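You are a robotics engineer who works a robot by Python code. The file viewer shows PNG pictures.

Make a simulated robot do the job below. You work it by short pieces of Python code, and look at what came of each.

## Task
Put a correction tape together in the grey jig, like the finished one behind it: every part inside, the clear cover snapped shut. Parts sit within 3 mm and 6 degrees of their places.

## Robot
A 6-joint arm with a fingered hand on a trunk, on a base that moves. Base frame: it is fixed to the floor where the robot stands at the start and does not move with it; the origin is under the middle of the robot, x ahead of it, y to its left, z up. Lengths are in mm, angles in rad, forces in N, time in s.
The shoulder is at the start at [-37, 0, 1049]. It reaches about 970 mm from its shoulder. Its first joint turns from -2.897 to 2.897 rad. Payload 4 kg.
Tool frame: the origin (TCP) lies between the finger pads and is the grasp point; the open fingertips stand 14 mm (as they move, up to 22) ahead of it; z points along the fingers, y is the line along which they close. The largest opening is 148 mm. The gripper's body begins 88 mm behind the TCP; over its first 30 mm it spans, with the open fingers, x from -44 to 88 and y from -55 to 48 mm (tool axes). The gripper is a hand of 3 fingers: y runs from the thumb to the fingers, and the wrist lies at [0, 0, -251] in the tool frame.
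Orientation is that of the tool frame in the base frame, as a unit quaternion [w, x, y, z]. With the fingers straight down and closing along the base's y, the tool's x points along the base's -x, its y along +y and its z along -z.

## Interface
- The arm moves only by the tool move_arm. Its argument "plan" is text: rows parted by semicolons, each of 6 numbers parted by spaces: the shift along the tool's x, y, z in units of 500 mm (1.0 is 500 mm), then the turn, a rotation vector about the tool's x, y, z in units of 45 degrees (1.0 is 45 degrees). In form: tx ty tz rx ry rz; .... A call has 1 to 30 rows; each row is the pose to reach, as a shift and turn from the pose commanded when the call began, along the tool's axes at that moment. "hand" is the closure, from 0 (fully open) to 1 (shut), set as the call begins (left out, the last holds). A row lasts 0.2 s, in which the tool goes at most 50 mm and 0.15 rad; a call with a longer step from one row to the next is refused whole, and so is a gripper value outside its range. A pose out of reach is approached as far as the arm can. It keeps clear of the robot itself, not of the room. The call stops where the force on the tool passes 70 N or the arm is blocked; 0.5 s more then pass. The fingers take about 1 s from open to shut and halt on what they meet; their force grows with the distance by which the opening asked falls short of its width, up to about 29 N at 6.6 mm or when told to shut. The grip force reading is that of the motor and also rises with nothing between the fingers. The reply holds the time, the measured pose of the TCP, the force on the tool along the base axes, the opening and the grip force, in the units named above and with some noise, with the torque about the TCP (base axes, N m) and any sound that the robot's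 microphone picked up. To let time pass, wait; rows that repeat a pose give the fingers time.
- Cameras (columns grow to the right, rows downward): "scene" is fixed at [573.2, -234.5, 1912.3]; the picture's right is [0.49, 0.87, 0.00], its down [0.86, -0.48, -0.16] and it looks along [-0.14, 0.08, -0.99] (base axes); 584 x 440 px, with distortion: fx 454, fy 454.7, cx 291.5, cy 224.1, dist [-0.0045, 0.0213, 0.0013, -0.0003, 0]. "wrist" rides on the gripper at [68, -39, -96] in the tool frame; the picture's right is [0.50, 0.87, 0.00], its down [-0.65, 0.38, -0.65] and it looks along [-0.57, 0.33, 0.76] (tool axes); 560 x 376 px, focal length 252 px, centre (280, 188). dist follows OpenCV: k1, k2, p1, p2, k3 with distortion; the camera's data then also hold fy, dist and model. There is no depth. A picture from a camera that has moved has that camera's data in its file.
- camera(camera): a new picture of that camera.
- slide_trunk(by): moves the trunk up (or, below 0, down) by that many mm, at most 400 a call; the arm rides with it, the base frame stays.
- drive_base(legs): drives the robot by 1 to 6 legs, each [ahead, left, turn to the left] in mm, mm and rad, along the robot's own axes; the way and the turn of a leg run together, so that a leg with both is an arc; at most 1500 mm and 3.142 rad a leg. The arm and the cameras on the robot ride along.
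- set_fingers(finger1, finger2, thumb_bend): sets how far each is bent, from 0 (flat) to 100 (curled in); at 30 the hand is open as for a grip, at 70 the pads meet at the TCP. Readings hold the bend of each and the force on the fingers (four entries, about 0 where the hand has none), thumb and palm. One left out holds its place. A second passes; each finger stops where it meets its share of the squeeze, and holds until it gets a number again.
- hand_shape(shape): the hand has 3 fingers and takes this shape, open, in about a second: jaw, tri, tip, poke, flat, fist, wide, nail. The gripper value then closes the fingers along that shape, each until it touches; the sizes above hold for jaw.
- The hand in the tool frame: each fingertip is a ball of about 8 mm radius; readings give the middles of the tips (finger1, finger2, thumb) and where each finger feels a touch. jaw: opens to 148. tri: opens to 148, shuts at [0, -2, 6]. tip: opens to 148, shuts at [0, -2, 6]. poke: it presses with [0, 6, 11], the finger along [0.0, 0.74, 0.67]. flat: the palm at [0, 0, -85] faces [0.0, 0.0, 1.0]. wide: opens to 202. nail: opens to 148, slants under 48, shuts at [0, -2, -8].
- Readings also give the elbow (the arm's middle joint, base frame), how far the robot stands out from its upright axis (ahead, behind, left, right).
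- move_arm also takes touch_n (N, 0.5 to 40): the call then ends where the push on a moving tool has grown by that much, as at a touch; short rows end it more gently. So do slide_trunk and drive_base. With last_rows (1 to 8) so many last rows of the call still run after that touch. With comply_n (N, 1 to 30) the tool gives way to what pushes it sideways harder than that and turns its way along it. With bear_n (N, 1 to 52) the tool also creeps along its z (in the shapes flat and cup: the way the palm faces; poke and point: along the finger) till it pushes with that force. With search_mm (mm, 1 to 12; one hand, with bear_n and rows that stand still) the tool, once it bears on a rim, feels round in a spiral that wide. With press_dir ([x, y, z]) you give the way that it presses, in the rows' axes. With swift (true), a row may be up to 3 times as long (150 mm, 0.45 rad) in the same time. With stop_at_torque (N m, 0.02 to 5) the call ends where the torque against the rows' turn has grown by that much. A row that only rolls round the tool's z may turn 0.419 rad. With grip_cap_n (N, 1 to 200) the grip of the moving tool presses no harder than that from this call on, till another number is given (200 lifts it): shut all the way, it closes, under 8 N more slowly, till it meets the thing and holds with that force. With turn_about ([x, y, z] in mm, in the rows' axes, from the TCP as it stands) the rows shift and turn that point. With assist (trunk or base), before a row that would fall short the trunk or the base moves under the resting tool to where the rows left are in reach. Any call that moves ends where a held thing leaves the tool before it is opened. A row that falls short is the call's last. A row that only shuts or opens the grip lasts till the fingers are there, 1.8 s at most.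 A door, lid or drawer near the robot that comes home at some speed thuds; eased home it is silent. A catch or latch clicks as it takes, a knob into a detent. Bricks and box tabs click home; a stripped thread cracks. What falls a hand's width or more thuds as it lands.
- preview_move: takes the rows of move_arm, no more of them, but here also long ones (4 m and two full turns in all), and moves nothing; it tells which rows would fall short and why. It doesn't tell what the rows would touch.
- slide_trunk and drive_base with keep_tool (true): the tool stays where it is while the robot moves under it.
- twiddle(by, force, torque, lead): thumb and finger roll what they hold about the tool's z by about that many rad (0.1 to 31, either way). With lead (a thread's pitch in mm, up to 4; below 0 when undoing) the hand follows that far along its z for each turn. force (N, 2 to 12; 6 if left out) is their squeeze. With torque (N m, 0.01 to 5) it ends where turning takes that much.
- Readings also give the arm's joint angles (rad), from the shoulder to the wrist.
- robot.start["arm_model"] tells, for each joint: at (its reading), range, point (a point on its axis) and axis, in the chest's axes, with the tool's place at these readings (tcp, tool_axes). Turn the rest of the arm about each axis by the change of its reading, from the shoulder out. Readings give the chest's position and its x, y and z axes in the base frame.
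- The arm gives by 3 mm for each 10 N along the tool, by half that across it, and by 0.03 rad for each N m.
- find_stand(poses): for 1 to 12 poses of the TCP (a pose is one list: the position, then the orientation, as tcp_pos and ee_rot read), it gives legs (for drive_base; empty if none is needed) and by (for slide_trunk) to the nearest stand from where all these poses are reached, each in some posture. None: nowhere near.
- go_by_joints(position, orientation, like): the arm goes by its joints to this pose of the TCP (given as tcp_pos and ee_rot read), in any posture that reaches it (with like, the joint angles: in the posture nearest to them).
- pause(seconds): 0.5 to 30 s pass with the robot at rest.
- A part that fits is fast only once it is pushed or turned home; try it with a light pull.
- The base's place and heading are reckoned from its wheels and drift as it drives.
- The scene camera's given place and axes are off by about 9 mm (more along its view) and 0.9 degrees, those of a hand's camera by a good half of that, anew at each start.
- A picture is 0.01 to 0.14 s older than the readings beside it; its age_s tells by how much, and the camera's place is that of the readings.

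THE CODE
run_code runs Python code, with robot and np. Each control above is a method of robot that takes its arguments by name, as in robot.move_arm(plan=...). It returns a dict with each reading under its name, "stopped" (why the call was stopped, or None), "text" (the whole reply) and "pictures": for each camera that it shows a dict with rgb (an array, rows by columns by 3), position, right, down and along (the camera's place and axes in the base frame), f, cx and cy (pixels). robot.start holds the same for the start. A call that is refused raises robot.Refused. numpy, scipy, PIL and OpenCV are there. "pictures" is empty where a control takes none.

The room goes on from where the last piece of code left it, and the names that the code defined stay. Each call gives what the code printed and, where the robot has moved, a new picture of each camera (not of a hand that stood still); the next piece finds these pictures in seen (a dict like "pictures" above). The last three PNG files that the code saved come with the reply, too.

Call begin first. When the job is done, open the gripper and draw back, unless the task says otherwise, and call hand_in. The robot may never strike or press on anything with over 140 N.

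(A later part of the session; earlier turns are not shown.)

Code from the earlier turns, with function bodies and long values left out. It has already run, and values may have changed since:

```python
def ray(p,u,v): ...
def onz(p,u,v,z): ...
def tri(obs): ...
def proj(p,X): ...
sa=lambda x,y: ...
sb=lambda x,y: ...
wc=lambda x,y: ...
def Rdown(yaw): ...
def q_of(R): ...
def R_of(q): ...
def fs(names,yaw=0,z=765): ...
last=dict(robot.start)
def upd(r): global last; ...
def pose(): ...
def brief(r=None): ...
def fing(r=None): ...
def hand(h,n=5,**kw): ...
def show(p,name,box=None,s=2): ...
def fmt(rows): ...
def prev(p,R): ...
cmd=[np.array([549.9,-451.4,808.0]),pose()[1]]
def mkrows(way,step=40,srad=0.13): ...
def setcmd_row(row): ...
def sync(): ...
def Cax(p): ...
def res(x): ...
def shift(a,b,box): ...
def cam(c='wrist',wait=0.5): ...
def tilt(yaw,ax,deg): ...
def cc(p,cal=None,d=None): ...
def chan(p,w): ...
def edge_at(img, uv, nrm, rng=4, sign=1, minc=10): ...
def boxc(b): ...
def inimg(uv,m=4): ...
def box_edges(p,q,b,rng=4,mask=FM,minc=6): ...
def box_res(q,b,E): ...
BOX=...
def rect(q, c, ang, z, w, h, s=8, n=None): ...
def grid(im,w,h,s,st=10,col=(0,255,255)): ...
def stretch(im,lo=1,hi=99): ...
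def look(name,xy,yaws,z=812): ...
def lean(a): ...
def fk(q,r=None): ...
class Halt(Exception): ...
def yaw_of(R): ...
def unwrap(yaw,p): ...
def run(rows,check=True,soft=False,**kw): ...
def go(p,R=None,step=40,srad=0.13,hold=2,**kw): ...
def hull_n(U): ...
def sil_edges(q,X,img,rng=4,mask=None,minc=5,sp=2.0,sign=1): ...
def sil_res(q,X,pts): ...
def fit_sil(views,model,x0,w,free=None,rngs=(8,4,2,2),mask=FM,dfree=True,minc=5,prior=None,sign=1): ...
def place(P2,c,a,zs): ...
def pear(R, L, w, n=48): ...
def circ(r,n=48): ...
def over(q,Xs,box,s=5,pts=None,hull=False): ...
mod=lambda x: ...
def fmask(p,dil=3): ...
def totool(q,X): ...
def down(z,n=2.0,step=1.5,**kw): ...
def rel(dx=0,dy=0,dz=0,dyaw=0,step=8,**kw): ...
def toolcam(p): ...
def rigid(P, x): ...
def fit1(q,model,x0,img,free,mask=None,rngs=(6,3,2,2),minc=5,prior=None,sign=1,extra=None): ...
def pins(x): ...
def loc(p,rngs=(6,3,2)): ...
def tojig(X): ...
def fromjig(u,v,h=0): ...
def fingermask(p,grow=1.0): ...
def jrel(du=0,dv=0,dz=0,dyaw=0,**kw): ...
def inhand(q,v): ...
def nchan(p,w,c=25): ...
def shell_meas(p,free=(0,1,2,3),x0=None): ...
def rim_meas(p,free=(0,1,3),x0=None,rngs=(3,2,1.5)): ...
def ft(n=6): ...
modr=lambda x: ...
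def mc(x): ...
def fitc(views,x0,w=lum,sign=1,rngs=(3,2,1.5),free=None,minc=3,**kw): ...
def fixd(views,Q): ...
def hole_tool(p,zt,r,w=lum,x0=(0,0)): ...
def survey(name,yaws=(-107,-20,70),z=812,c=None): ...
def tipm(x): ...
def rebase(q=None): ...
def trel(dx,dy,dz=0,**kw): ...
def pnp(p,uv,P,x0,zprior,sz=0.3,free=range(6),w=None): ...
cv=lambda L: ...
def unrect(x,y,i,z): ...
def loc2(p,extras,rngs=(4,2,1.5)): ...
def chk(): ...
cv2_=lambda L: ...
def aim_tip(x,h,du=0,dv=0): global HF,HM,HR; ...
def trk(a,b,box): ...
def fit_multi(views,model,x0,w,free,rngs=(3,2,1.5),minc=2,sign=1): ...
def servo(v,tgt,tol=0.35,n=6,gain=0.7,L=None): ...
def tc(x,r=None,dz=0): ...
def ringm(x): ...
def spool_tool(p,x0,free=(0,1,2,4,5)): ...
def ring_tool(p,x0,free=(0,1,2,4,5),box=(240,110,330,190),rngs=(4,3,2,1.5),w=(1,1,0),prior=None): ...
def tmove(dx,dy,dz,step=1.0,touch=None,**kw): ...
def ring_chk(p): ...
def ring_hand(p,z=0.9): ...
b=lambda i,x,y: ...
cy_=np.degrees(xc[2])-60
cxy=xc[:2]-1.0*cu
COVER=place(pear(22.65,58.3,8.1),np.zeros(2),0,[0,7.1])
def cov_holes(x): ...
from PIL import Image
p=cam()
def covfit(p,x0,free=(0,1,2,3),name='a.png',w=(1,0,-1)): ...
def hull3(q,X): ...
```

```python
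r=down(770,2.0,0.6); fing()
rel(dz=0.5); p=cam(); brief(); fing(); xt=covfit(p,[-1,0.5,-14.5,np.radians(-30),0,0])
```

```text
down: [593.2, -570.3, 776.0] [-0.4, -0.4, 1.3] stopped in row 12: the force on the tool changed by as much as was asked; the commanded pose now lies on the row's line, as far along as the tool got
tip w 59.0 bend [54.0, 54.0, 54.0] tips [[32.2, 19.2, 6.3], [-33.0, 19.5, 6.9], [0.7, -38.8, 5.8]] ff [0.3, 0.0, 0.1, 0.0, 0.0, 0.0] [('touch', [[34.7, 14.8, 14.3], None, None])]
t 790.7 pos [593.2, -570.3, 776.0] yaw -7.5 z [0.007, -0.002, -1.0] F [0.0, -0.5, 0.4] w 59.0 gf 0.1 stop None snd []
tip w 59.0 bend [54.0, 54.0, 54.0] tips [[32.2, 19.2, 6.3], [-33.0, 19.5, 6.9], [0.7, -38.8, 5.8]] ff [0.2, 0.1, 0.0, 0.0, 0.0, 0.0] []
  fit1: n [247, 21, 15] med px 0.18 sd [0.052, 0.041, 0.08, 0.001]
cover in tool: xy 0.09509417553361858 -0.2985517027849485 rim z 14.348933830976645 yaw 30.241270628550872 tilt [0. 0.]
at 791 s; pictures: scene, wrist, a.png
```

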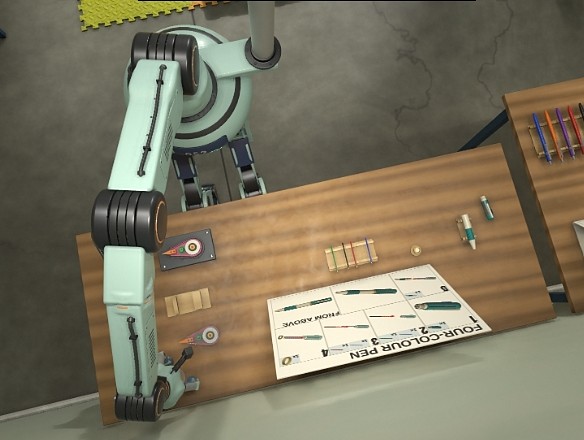

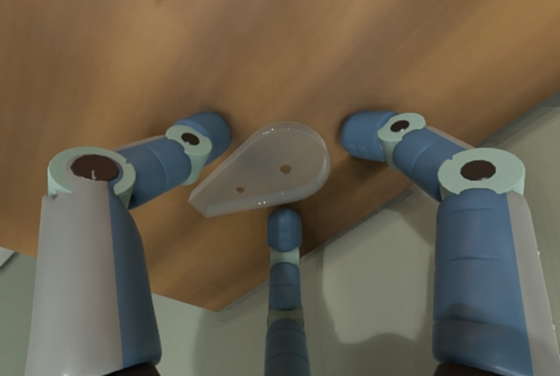

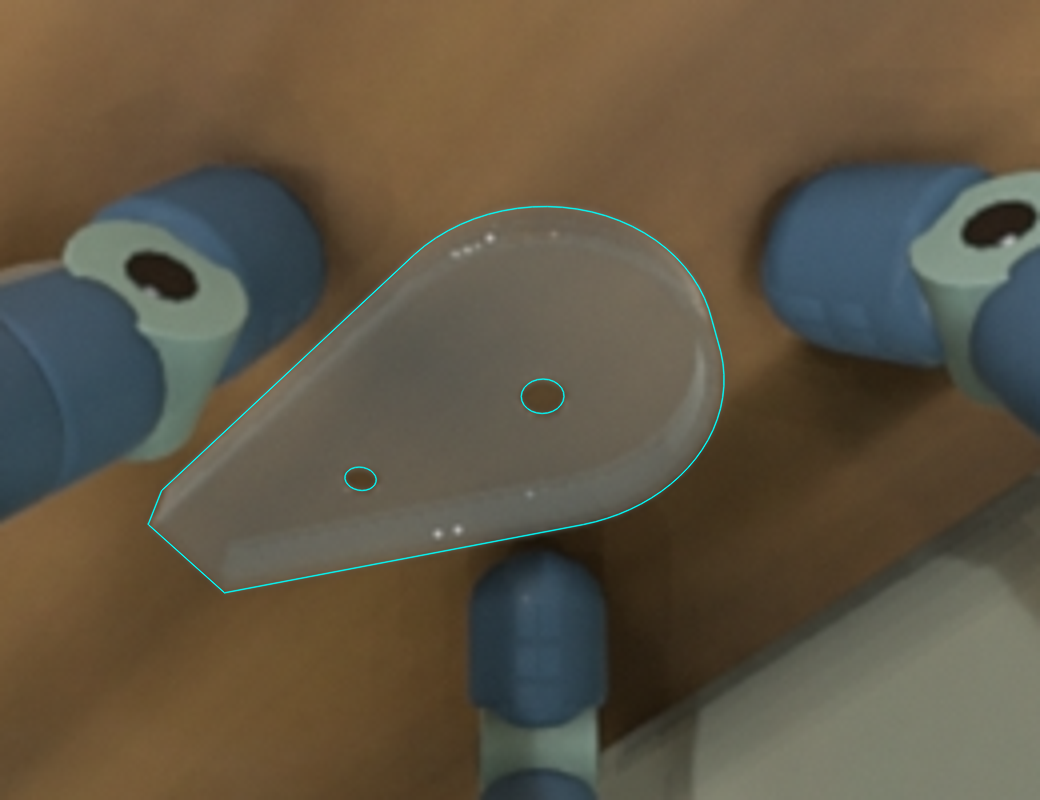

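```python
r=hand(1.0,8,grip_cap_n=7); brief(); fing()
p=cam(); brief(); fing(); xt=covfit(p,xt)
```

```text
t 793.3 pos [593.2, -570.1, 779.9] yaw -7.5 z [0.007, -0.002, -1.0] F [1.5, -0.3, 8.0] w 40.7 gf 7.1 stop None snd []
tip w 40.7 bend [62.0, 61.0, 59.0] tips [[21.3, 12.2, 4.9], [-21.7, 12.5, 4.5], [0.0, -23.5, 4.0]] ff [6.8, 5.5, 0.1, 0.1, 6.2, 0.0] [('touch', [[19.5, 10.1, 11.9], [-21.8, 9.5, 13.4], [-2.8, -25.6, 12.2]])]
t 793.8 pos [593.2, -570.1, 779.9] yaw -7.5 z [0.007, -0.002, -1.0] F [1.3, -0.1, 7.7] w 40.7 gf 6.9 stop None snd []
tip w 40.7 bend [62.0, 61.0, 59.0] tips [[21.3, 12.2, 4.9], [-21.7, 12.5, 4.5], [0.0, -23.5, 4.0]] ff [6.9, 5.5, 0.0, 0.0, 6.2, 0.0] [('touch', [[18.9, 10.1, 12.0], [-22.2, 9.0, 12.9], [-2.5, -24.7, 11.5]])]
  fit1: n [141, 20, 15] med px 0.16 sd [0.068, 0.057, 0.117, 0.002]
cover in tool: xy 0.30210337529731707 -1.658612138163838 rim z 18.393554520264473 yaw 29.641652310479948 tilt [0. 0.]
at 794 s; pictures: scene, wrist, a.png
```

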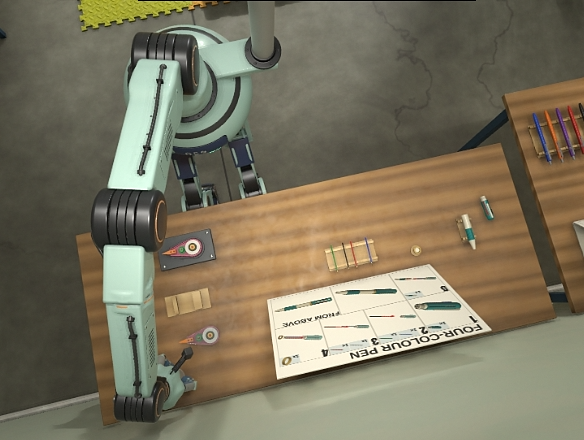

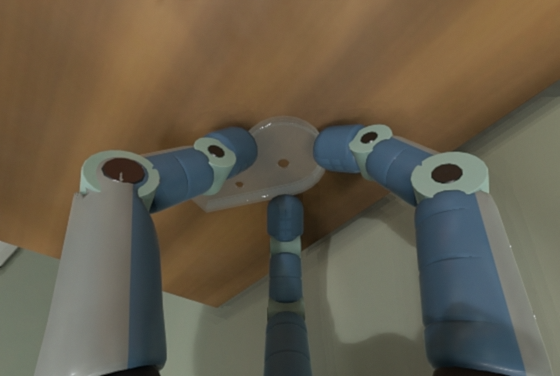

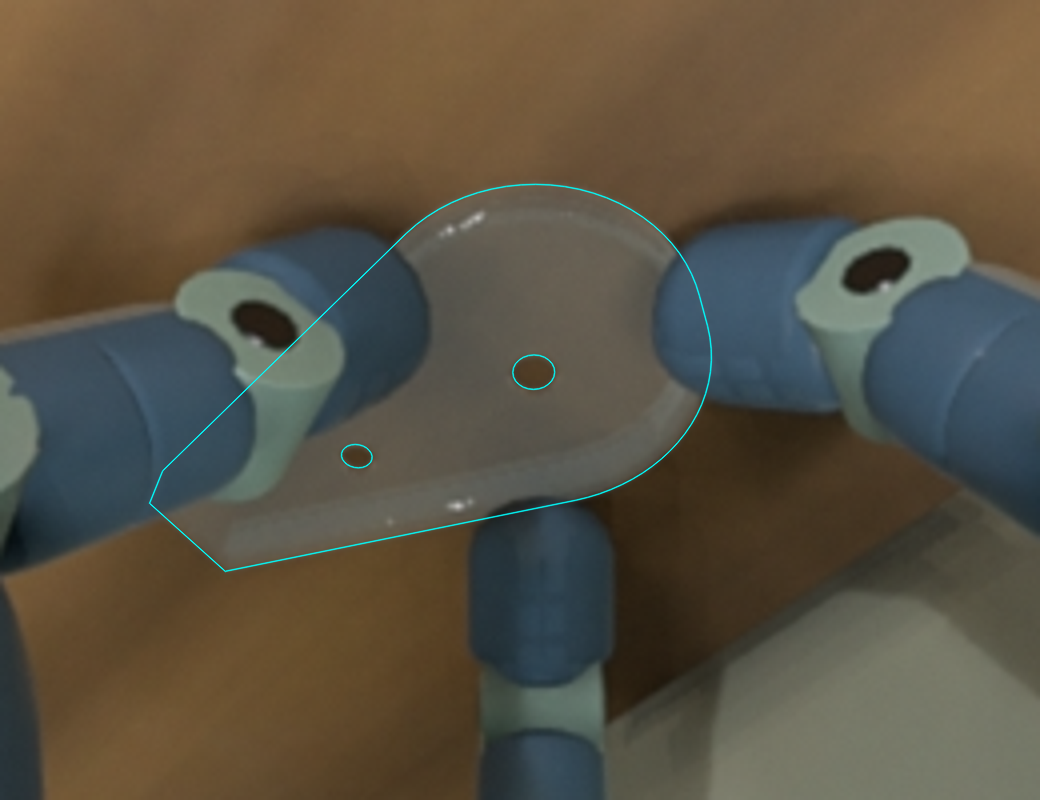

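```python
print(cmd[0])
try:
    rel(dz=12,step=1.0)
except Halt as e: print('HALT',e)
p=cam(); brief(); fing(); xt=covfit(p,xt)
```

```text
[ 592.38 -571.79  776.5 ]
t 797.2 pos [591.4, -570.5, 788.2] yaw -7.5 z [0.007, -0.002, -1.0] F [-0.3, -0.1, 0.2] w 40.4 gf 7.0 stop None snd []
tip w 40.4 bend [62.0, 61.0, 59.0] tips [[20.8, 11.3, 4.3], [-20.5, 12.7, 4.5], [0.4, -24.5, 3.9]] ff [3.1, 3.9, 0.1, 0.0, 5.0, 0.0] [('touch', [[20.2, 9.5, 12.8], [-21.9, 7.4, 12.9], [-2.8, -25.9, 12.2]])]
  fit1: n [142, 21, 15] med px 0.13 sd [0.061, 0.052, 0.109, 0.002]
cover in tool: xy 0.7339026413462988 -2.3448762971491486 rim z 18.241780415407977 yaw 29.09594171965456 tilt [0. 0.]
at 797 s; pictures: scene, wrist, a.png
```

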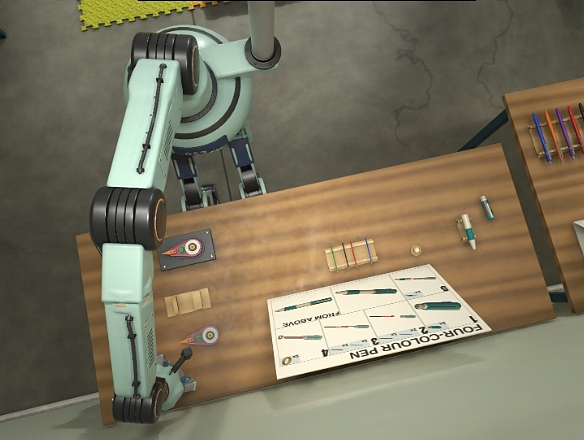

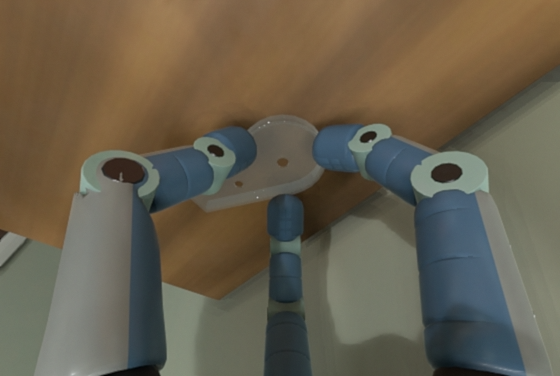

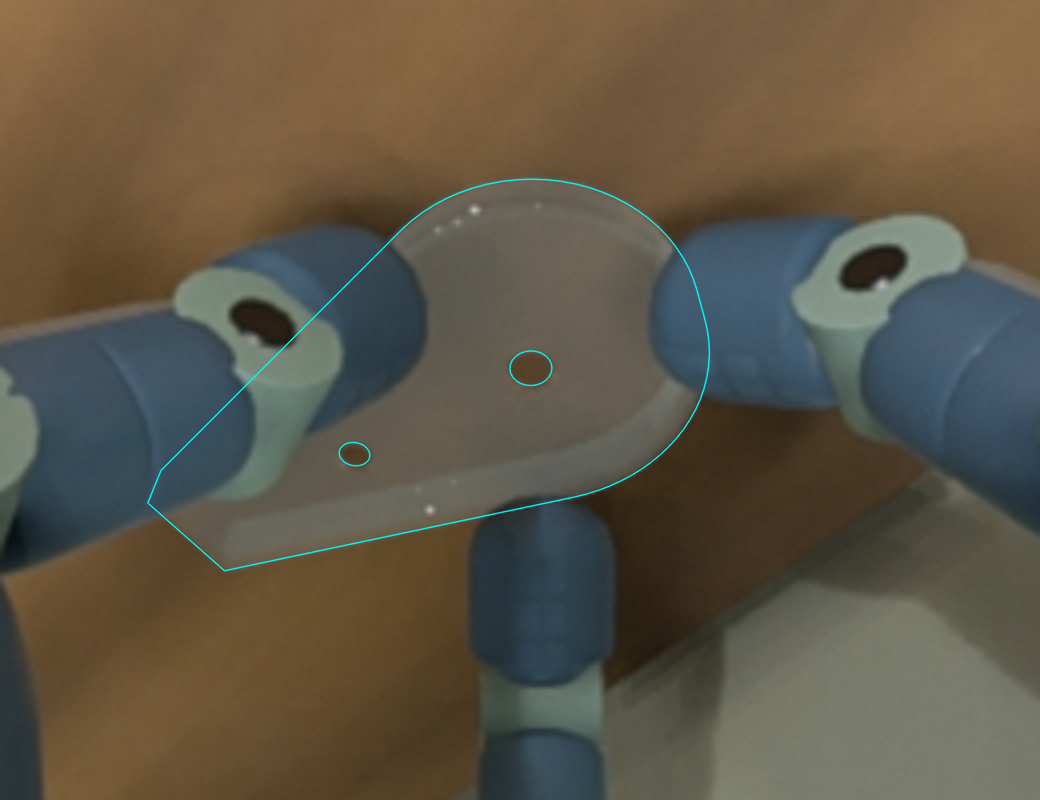

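```python
x6=covfit(p,xt,free=range(6))
rel(dz=25,step=2.5); p=cam(); brief(); fing(); xt=covfit(p,xt)
tgt=fromjig(0,0.45); print(tgt)
mid=(cmd[0][:2]+tgt[:2])/2
go([mid[0],mid[1],813],3,step=8,srad=0.03); p=cam(); brief(); fing(); xt=covfit(p,xt)
```

```text
fit1: n [142, 21, 15] med px 0.14 sd [0.189, 0.149, 0.338, 0.004, 0.006, 0.008]
cover in tool: xy 0.8364695723400378 -2.4191459147689995 rim z 18.073290727016754 yaw 29.022411420700937 tilt [ 0.27 -0.23]
t 800.2 pos [593.1, -570.3, 813.3] yaw -7.5 z [0.007, -0.002, -1.0] F [0.3, 0.8, 0.2] w 40.4 gf 6.7 stop None snd []
tip w 40.4 bend [62.0, 61.0, 59.0] tips [[20.8, 11.3, 4.3], [-20.5, 12.7, 4.5], [0.4, -24.5, 3.9]] ff [3.0, 3.8, 0.1, 0.1, 5.1, 0.0] [('touch', [[20.2, 8.5, 13.3], [-21.9, 7.9, 12.7], [-3.2, -25.9, 11.7]])]
  fit1: n [142, 21, 15] med px 0.13 sd [0.062, 0.052, 0.112, 0.002]
cover in tool: xy 0.7042023669873928 -2.3817029269500227 rim z 18.299012838377916 yaw 28.975390714168064 tilt [0. 0.]
[ 335.18 -384.33  770.1 ]
t 805.3 pos [462.4, -477.7, 811.6] yaw 3.2 z [0.007, -0.001, -1.0] F [-1.1, 0.5, 0.6] w 40.4 gf 6.7 stop None snd []
tip w 40.4 bend [62.0, 61.0, 59.0] tips [[20.8, 11.3, 4.3], [-21.7, 12.8, 3.7], [0.4, -24.5, 3.9]] ff [2.7, 4.7, 0.1, 0.0, 5.6, 0.0] [('touch', [[19.5, 8.7, 13.2], [-21.4, 8.3, 12.8], [-3.5, -26.1, 13.2]])]
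  fit1: n [144, 21, 15] med px 0.16 sd [0.07, 0.055, 0.114, 0.002]
cover in tool: xy 0.4781417615603439 -2.382256055800867 rim z 18.71662890899395 yaw 28.815675447855373 tilt [0. 0.]
at 805 s; pictures: scene, wrist, a.png
```

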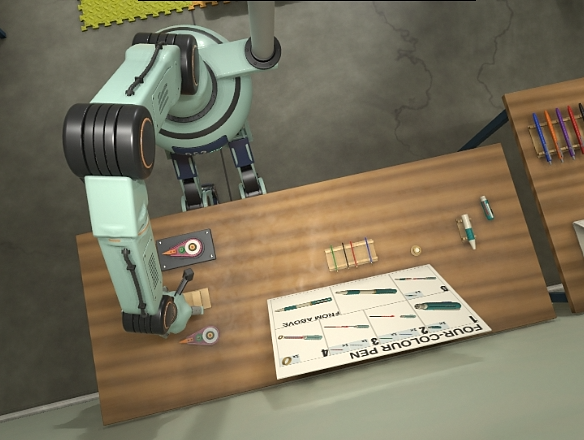

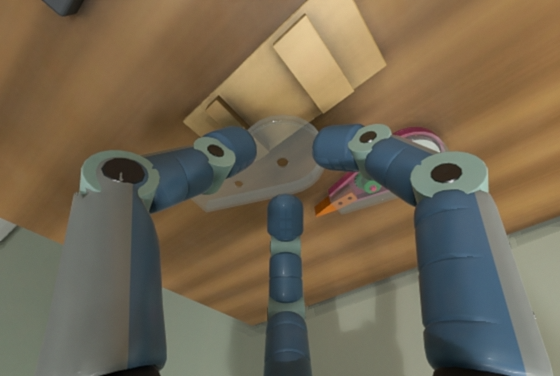

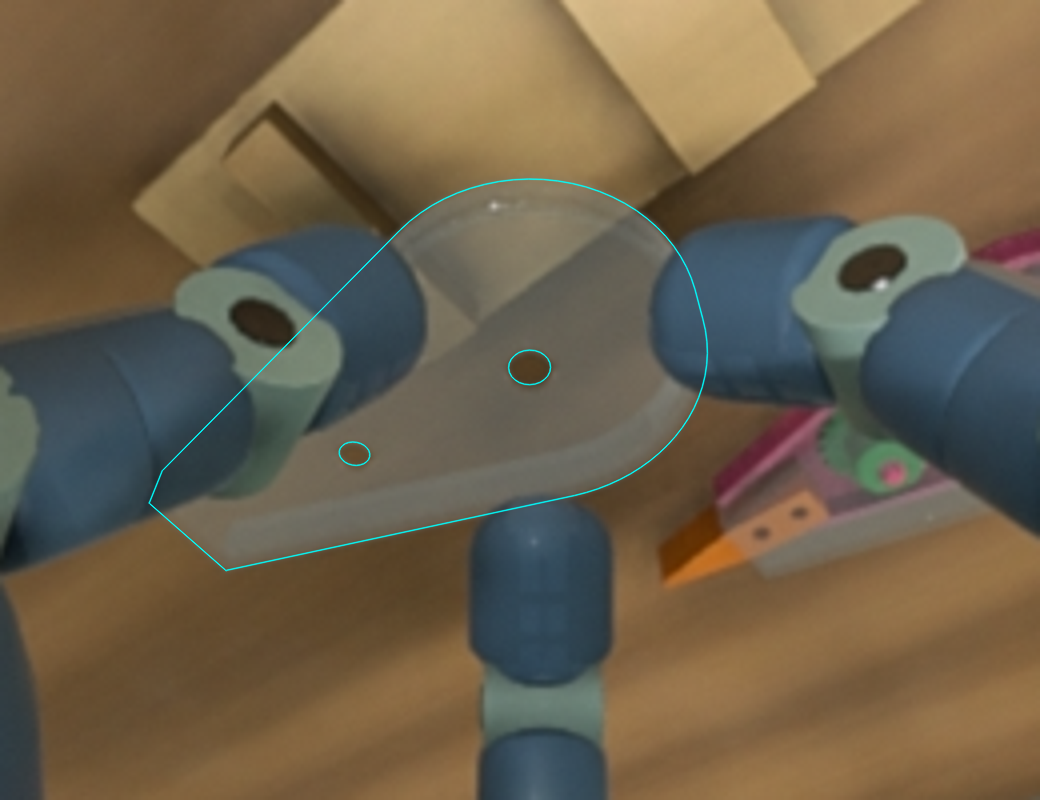

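```python
vc=np.array([0.65,-2.38,18.4])
R=Rdown(12.1); T=np.r_[tgt[:2],0]-R@np.r_[vc[:2],0]; T[2]=812
go(T,12.1,step=8,srad=0.03); p=cam(); brief(); fing(); q=loc(p)
show(p,'b.png',(130,40,430,290),4)
xt2=covfit(p,xt)
def covjig(q,x):
    F=np.array([1,-1,-1.]); P=rigid(np.array([[0,0,0],[-28,0,0],[-58.3,0,0],[22.6,0,0],[0,22.6,0],[0,-22.6,0]]),x)*F
    A=np.array([inhand(q,v) for v in P]); print('big',A[0],'small',A[1],'ang %.2f'%np.degrees(np.arctan2(*(A[0]-A[2])[1::-1])),'z nose/back/l/r',A[2:,2]+BOX[5]); return A
A=covjig(q,xt)
```

```text
t 810.2 pos [337.9, -382.9, 809.3] yaw 12.3 z [0.001, 0.002, -1.0] F [0.2, 0.6, 0.2] w 40.4 gf 6.8 stop None snd []
tip w 40.4 bend [62.0, 61.0, 59.0] tips [[20.8, 11.3, 4.3], [-21.7, 12.8, 3.7], [0.4, -24.5, 3.9]] ff [2.7, 4.8, 0.1, 0.0, 3.8, 0.1] [('touch', [[19.2, 9.4, 13.3], [-22.4, 7.9, 13.2], [-3.8, -25.9, 12.4]])]
  loc d [-0.09 -0.14  0.04] [-0.12  0.01 -0.01] n [6, 70, 37, 37] med 0.05 sd [0.12 0.3  0.29]
  fit1: n [79, 1, 15] med px 0.46 sd [0.146, 0.118, 0.214, 0.006]
cover in tool: xy 3.0097428243757864 -3.9606483243180506 rim z 15.908052899791047 yaw 25.007610318582234 tilt [0. 0.]
big [ 1.41  1.2  21.21] small [-26.59   1.    21.25] ang 0.41 z nose/back/l/r [791.38 791.28 791.27 791.35]
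at 810 s; pictures: scene, wrist, b.png, a.png
```

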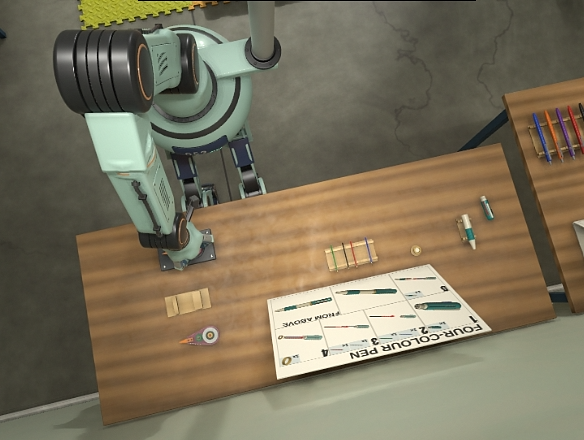

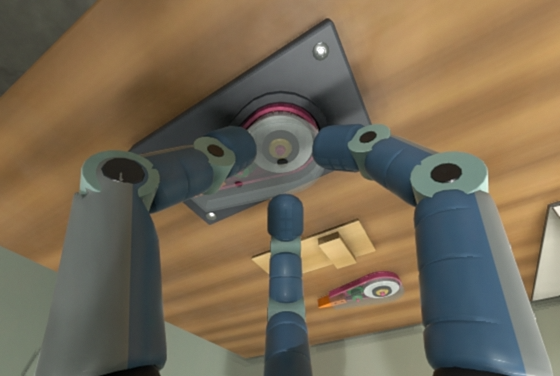

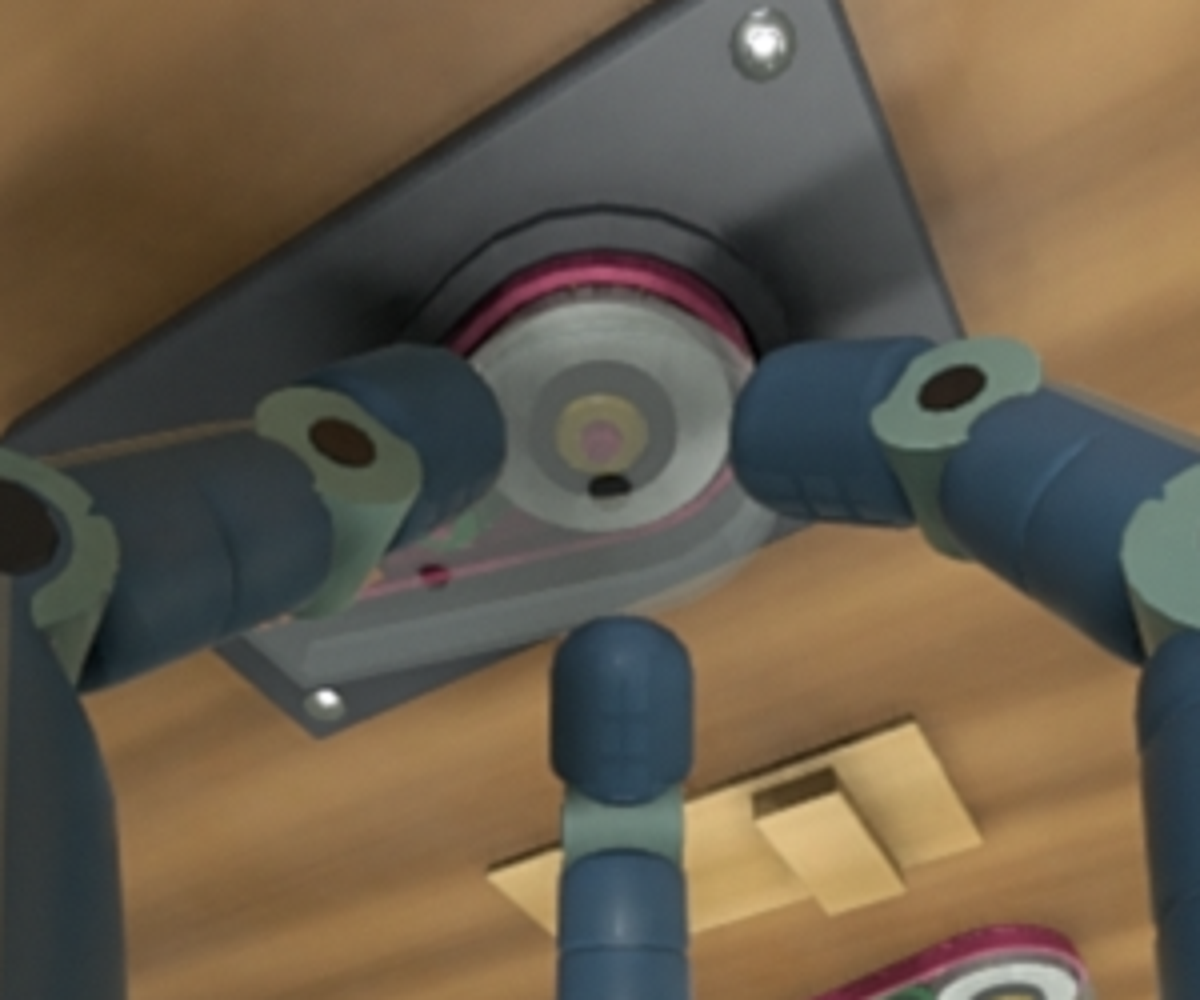

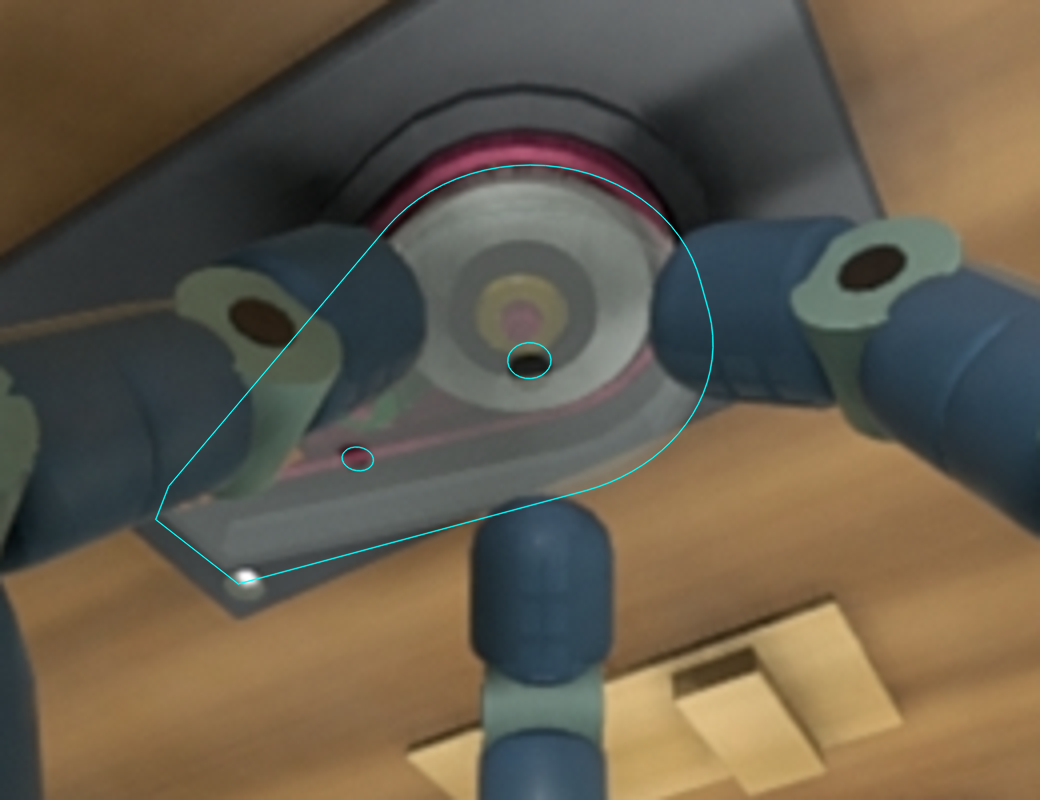

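```python
vc=np.array([0.55,-2.38,18.55]); xt=np.array([0.55,2.38,-18.55,np.radians(-28.85),0,0])
jrel(-1.2,-0.6,-5,step=1.5)
p,q,a=servo(vc,(0,0.45),tol=0.3)
A=covjig(q,xt); brief(); fing()
def ovl(p,x=None,name='a.png'):
    x=xt if x is None else x
    qq=toolcam(p)
    im=over(qq,cov_holes(x)+[hull3(qq,rigid(COVER,x))],(170,85,370,235),5)
    im2=over(qq,[],(170,85,370,235),5)
    Image.fromarray(np.vstack([im,im2])).save(name)
ovl(p)
```

```text
loc d [ 0.39  0.13 -0.69] [-0.01  0.01  0.12] n [6, 72, 38, 36] med 0.05 sd [0.11 0.12 0.14]
   at [ 0.19  0.33 16.22] F [0.06, 0.03, 0.08]
big [ 0.19  0.33 16.22] small [-27.81   0.15  16.22] ang 0.36 z nose/back/l/r [786.33 786.32 786.32 786.32]
t 812.0 pos [337.6, -384.6, 806.0] yaw 12.3 z [0.001, 0.002, -1.0] F [1.2, -0.2, -0.2] w 40.4 gf 6.9 stop None snd []
tip w 40.4 bend [62.0, 61.0, 59.0] tips [[20.8, 11.3, 4.3], [-21.7, 12.8, 3.7], [0.4, -24.5, 3.9]] ff [2.7, 4.8, 0.0, 0.0, 3.8, 0.1] [('touch', [[19.4, 8.4, 12.4], [-22.1, 8.2, 12.9], [-4.2, -25.6, 13.4]])]
at 812 s; pictures: scene, wrist, a.png
```

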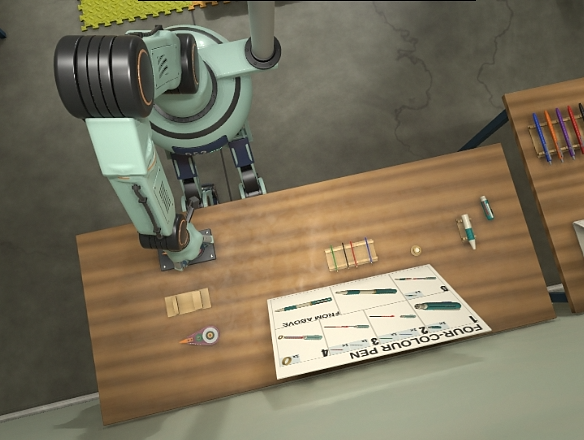

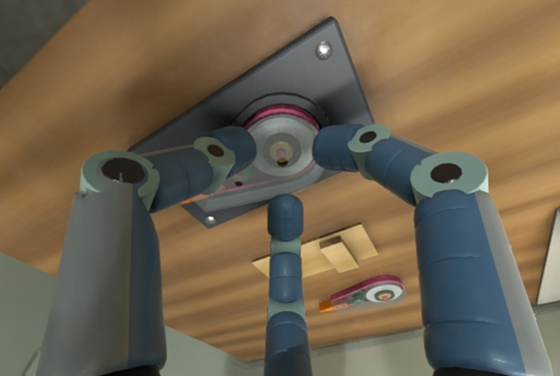

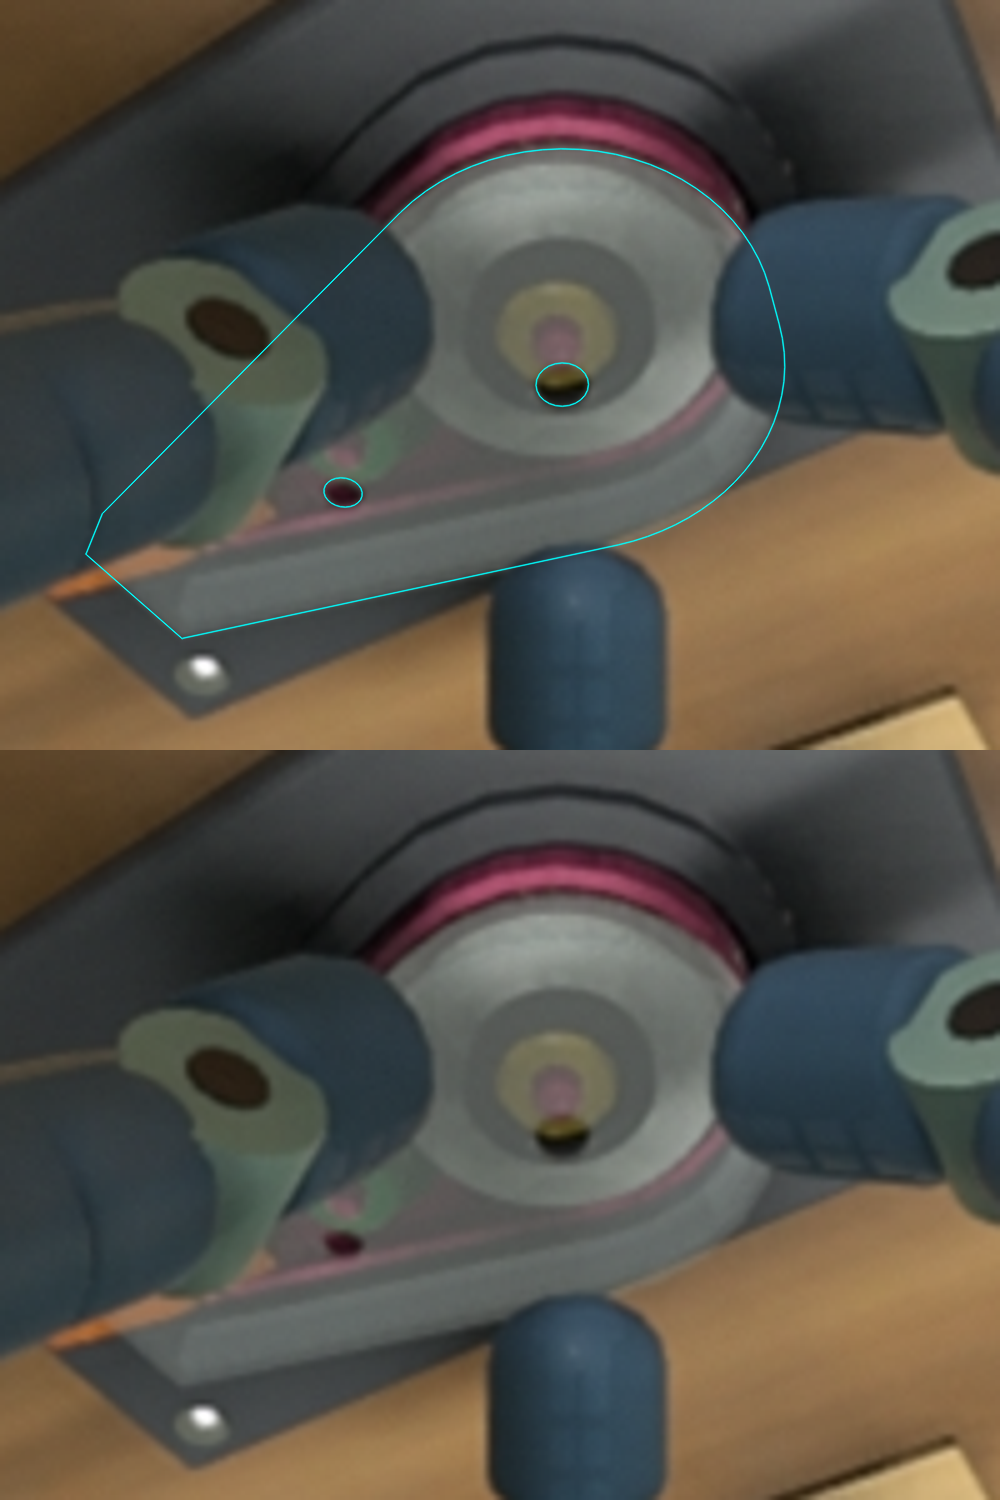

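```python
jrel(-0.3,0.15,0)
r=down(cmd[0][2]-4.2,1.5,0.5)
p=cam(); q=loc(p); A=covjig(q,xt); brief(); fing(); ovl(p)
```

```text
down: [337.4, -383.7, 801.5] [-0.2, -0.8, 0.7] None
  loc d [-0.13 -0.65 -0.39] [-0.01  0.    0.02] n [6, 70, 37, 37] med 0.05 sd [0.1  0.11 0.13]
big [-0.71  0.62 13.05] small [-28.71   0.46  13.07] ang 0.33 z nose/back/l/r [783.18 783.14 783.13 783.17]
t 815.2 pos [337.5, -383.7, 801.5] yaw 12.3 z [0.001, 0.002, -1.0] F [-0.3, 0.1, 0.2] w 40.4 gf 6.8 stop None snd []
tip w 40.4 bend [62.0, 61.0, 59.0] tips [[20.8, 11.3, 4.3], [-21.7, 12.8, 3.7], [0.4, -24.5, 3.9]] ff [2.7, 4.8, 0.0, 0.0, 3.7, 0.0] [('touch', [[20.4, 9.3, 13.7], [-22.0, 7.9, 12.4], [-4.2, -26.1, 13.0]])]
at 815 s; pictures: scene, wrist, a.png
```

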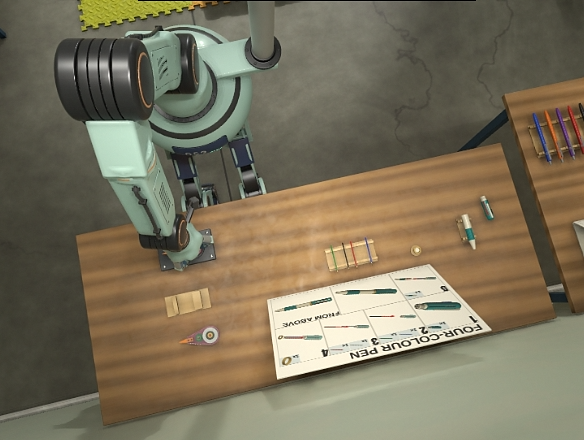

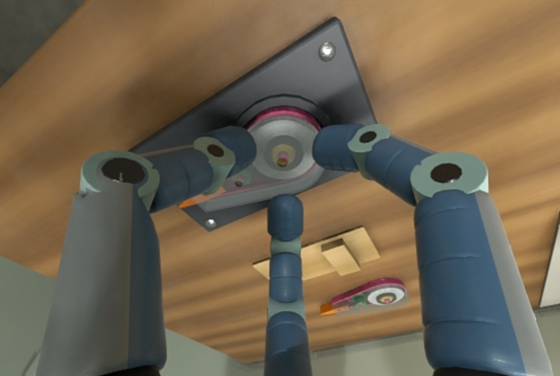

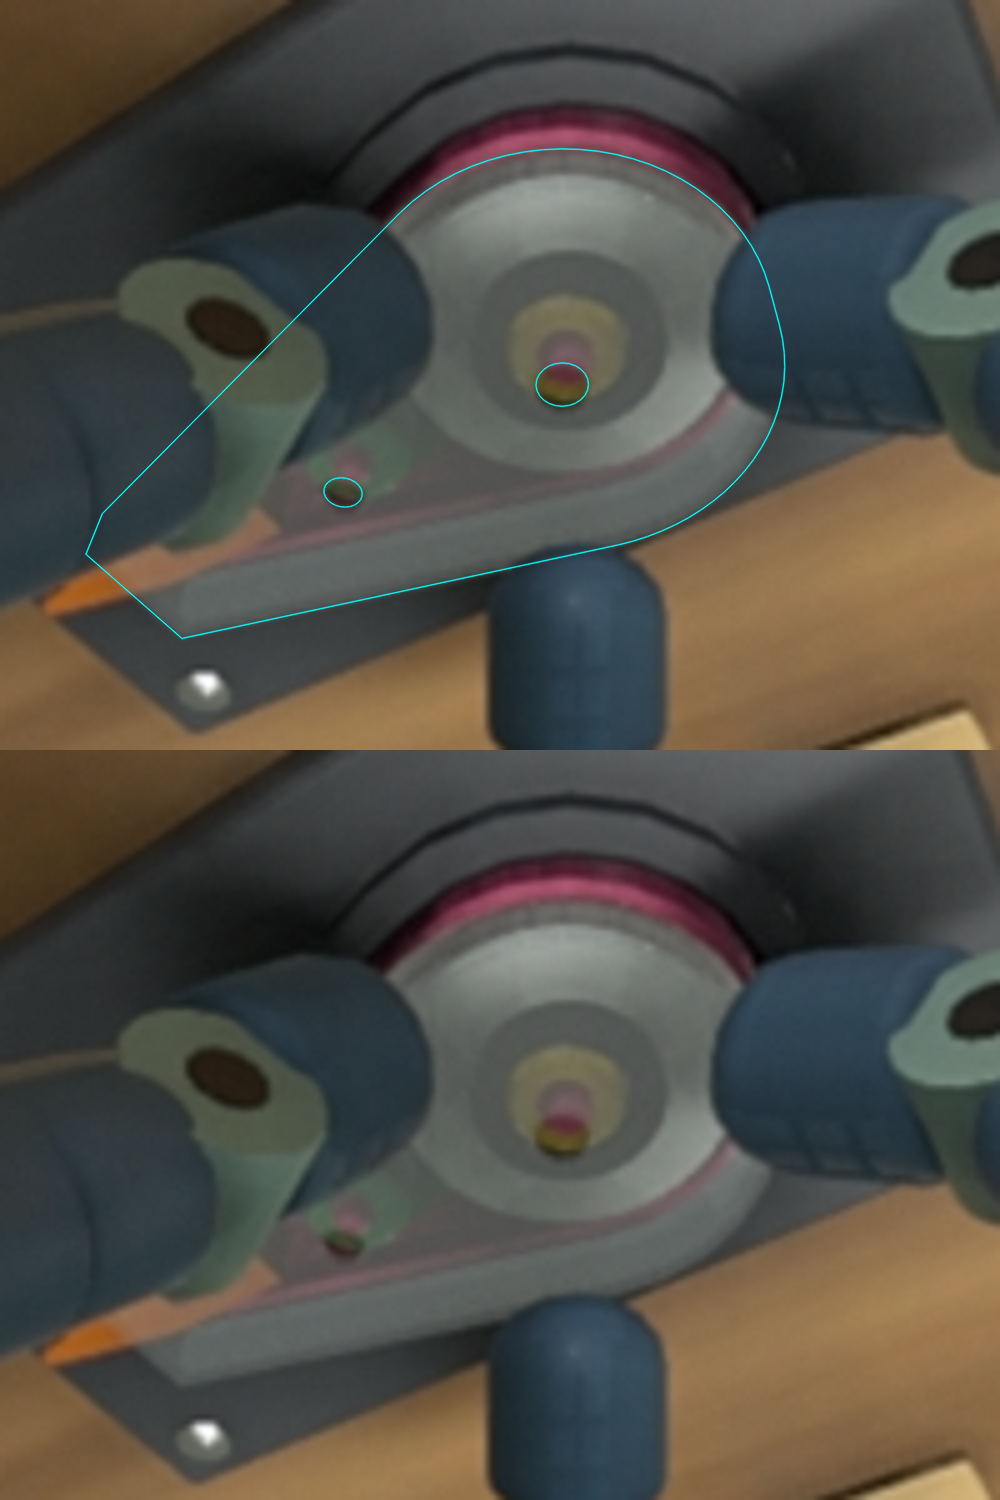

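```python
jrel(0.35,-0.1,0)
r=down(cmd[0][2]-2.0,1.5,0.4)
p=cam(); q=loc(p); A=covjig(q,xt); brief(); fing(); ovl(p)
```

```text
down: [338.5, -383.1, 799.8] [-0.3, 0.0, 1.7] stopped in row 5: the force on the tool changed by as much as was asked; the commanded pose now lies on the row's line, as far along as the tool got
  loc d [ 0.94 -0.1  -0.14] [-0.   -0.    0.07] n [2, 80, 43, 20] med 0.05 sd [0.11 0.11 0.16]
big [-0.15  0.49 14.01] small [-28.15   0.34  14.07] ang 0.31 z nose/back/l/r [784.22 784.07 784.06 784.16]
t 818.3 pos [335.5, -383.2, 803.3] yaw 12.3 z [0.002, -0.001, -1.0] F [-0.6, -0.7, 4.7] w 25.9 gf 5.4 stop None snd []
tip w 25.9 bend [71.0, 71.0, 63.0] tips [[9.5, 4.1, 0.5], [-7.5, 5.0, -0.5], [0.2, -15.2, 2.2]] ff [0.0, 0.0, 0.0, 0.0, 0.0, 0.0] []
at 819 s; pictures: scene, wrist, a.png
```

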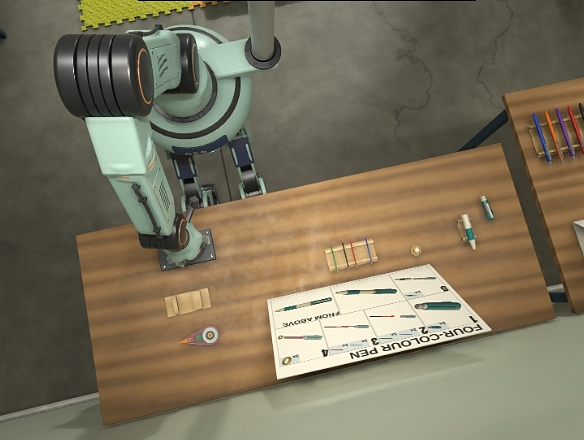

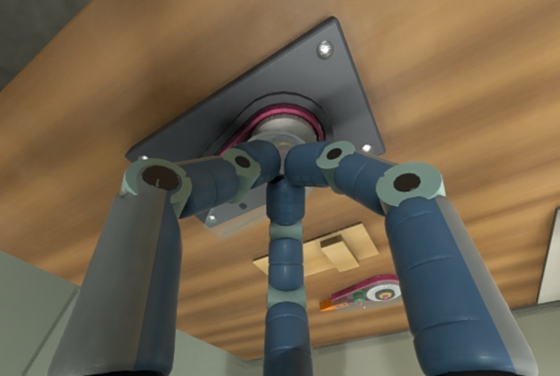

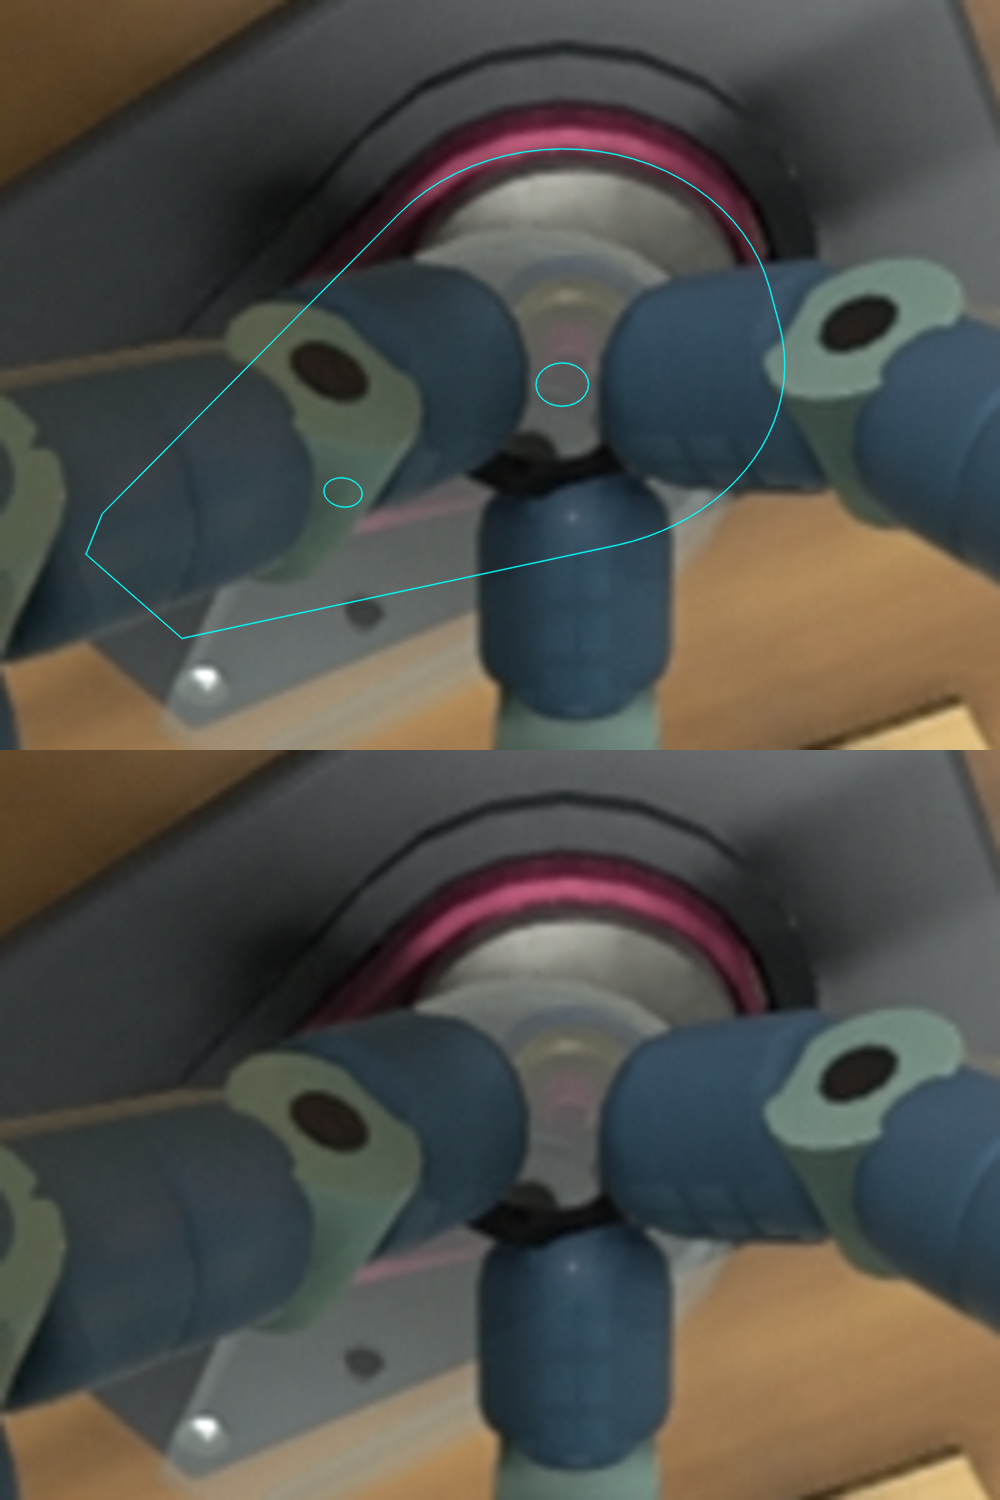

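```python
print(last['text'])
p=cam(); brief(); fing(); print(last['text'])
show(p,'a.png',(170,85,370,255),6)
```

```text
time_s: 818.3
tcp_pos: [335.5, -383.2, 803.3]
ee_rot: [0.001, 0.627, 0.779, 0.0]
ft_force: [-0.6, -0.7, 4.7]
mean force: [-0.75, -0.03, 6.38]
torque: [-0.07, -0.1, -0.02]
gripper_width: 25.9
gripper_force: 5.4
shape: tip
bend: [71.0, 71.0, 63.0]
finger forces: [0.0, 0.0, 0.0, 0.0, 0.0, 0.0]
fingertips: [[9.5, 4.1, 0.5], [-7.5, 5.0, -0.5], [0.2, -15.2, 2.2]]
joint angles: [0.201, 0.281, 0.0, 2.354, 0.105, 0.335, -0.806]
elbow: [212.9, -304.8, 1370.3]
trunk travel left (down, up): [-201.0, 116.0]
robot x, y, heading: [66.9, -230.9, -0.292]
stands out: [356.0, 310.0, 357.0, 260.0]
chest position: [0.7, -211.2, 1054.7]
chest axes: [[0.9423, -0.2848, -0.1758], [0.2892, 0.9573, -0.0008], [0.1685, -0.0501, 0.9844]]
stops so far: 1, the hardest at 78 N
t 820.2 pos [337.5, -383.9, 804.5] yaw 12.3 z [0.002, -0.001, -1.0] F [-1.3, 0.1, 4.4] w 14.0 gf 7.2 stop None snd []
tip w 14.0 bend [72.0, 72.0, 67.0] tips [[6.1, 2.6, 2.1], [-6.3, 3.6, 1.6], [-0.2, -8.7, 2.3]] ff [1.3, 2.0, 0.1, 0.0, 4.0, 0.1] [('touch', [[0.8, 0.8, 3.5], [-2.2, 4.0, 9.7], [-4.9, -9.0, 9.5]])]
time_s: 820.2
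tcp_pos: [337.5, -383.9, 804.5]
ee_rot: [0.001, 0.628, 0.779, 0.0]
ft_force: [-1.3, 0.1, 4.4]
mean force: [0.03, 0.13, 4.4]
torque: [-0.01, 0.04, -0.01]
gripper_width: 14.0
gripper_force: 7.2
shape: tip
bend: [72.0, 72.0, 67.0]
finger forces: [1.3, 2.0, 0.1, 0.0, 4.0, 0.1]
fingertips: [[6.1, 2.6, 2.1], [-6.3, 3.6, 1.6], [-0.2, -8.7, 2.3]]
touch: [[0.8, 0.8, 3.5], [-2.2, 4.0, 9.7], [-4.9, -9.0, 9.5]]
joint angles: [0.202, 0.276, 0.0, 2.356, 0.11, 0.333, -0.81]
elbow: [210.3, -302.3, 1368.5]
trunk travel left (down, up): [-201.0, 116.0]
robot x, y, heading: [67.0, -231.0, -0.292]
stands out: [357.0, 309.0, 356.0, 260.0]
chest position: [4.7, -212.7, 1053.9]
chest axes: [[0.9419, -0.2846, -0.1784], [0.2892, 0.9573, 0.0], [0.1708, -0.0516, 0.984]]
stops so far: 1, the hardest at 78 N
at 821 s; pictures: scene, wrist, a.png
```

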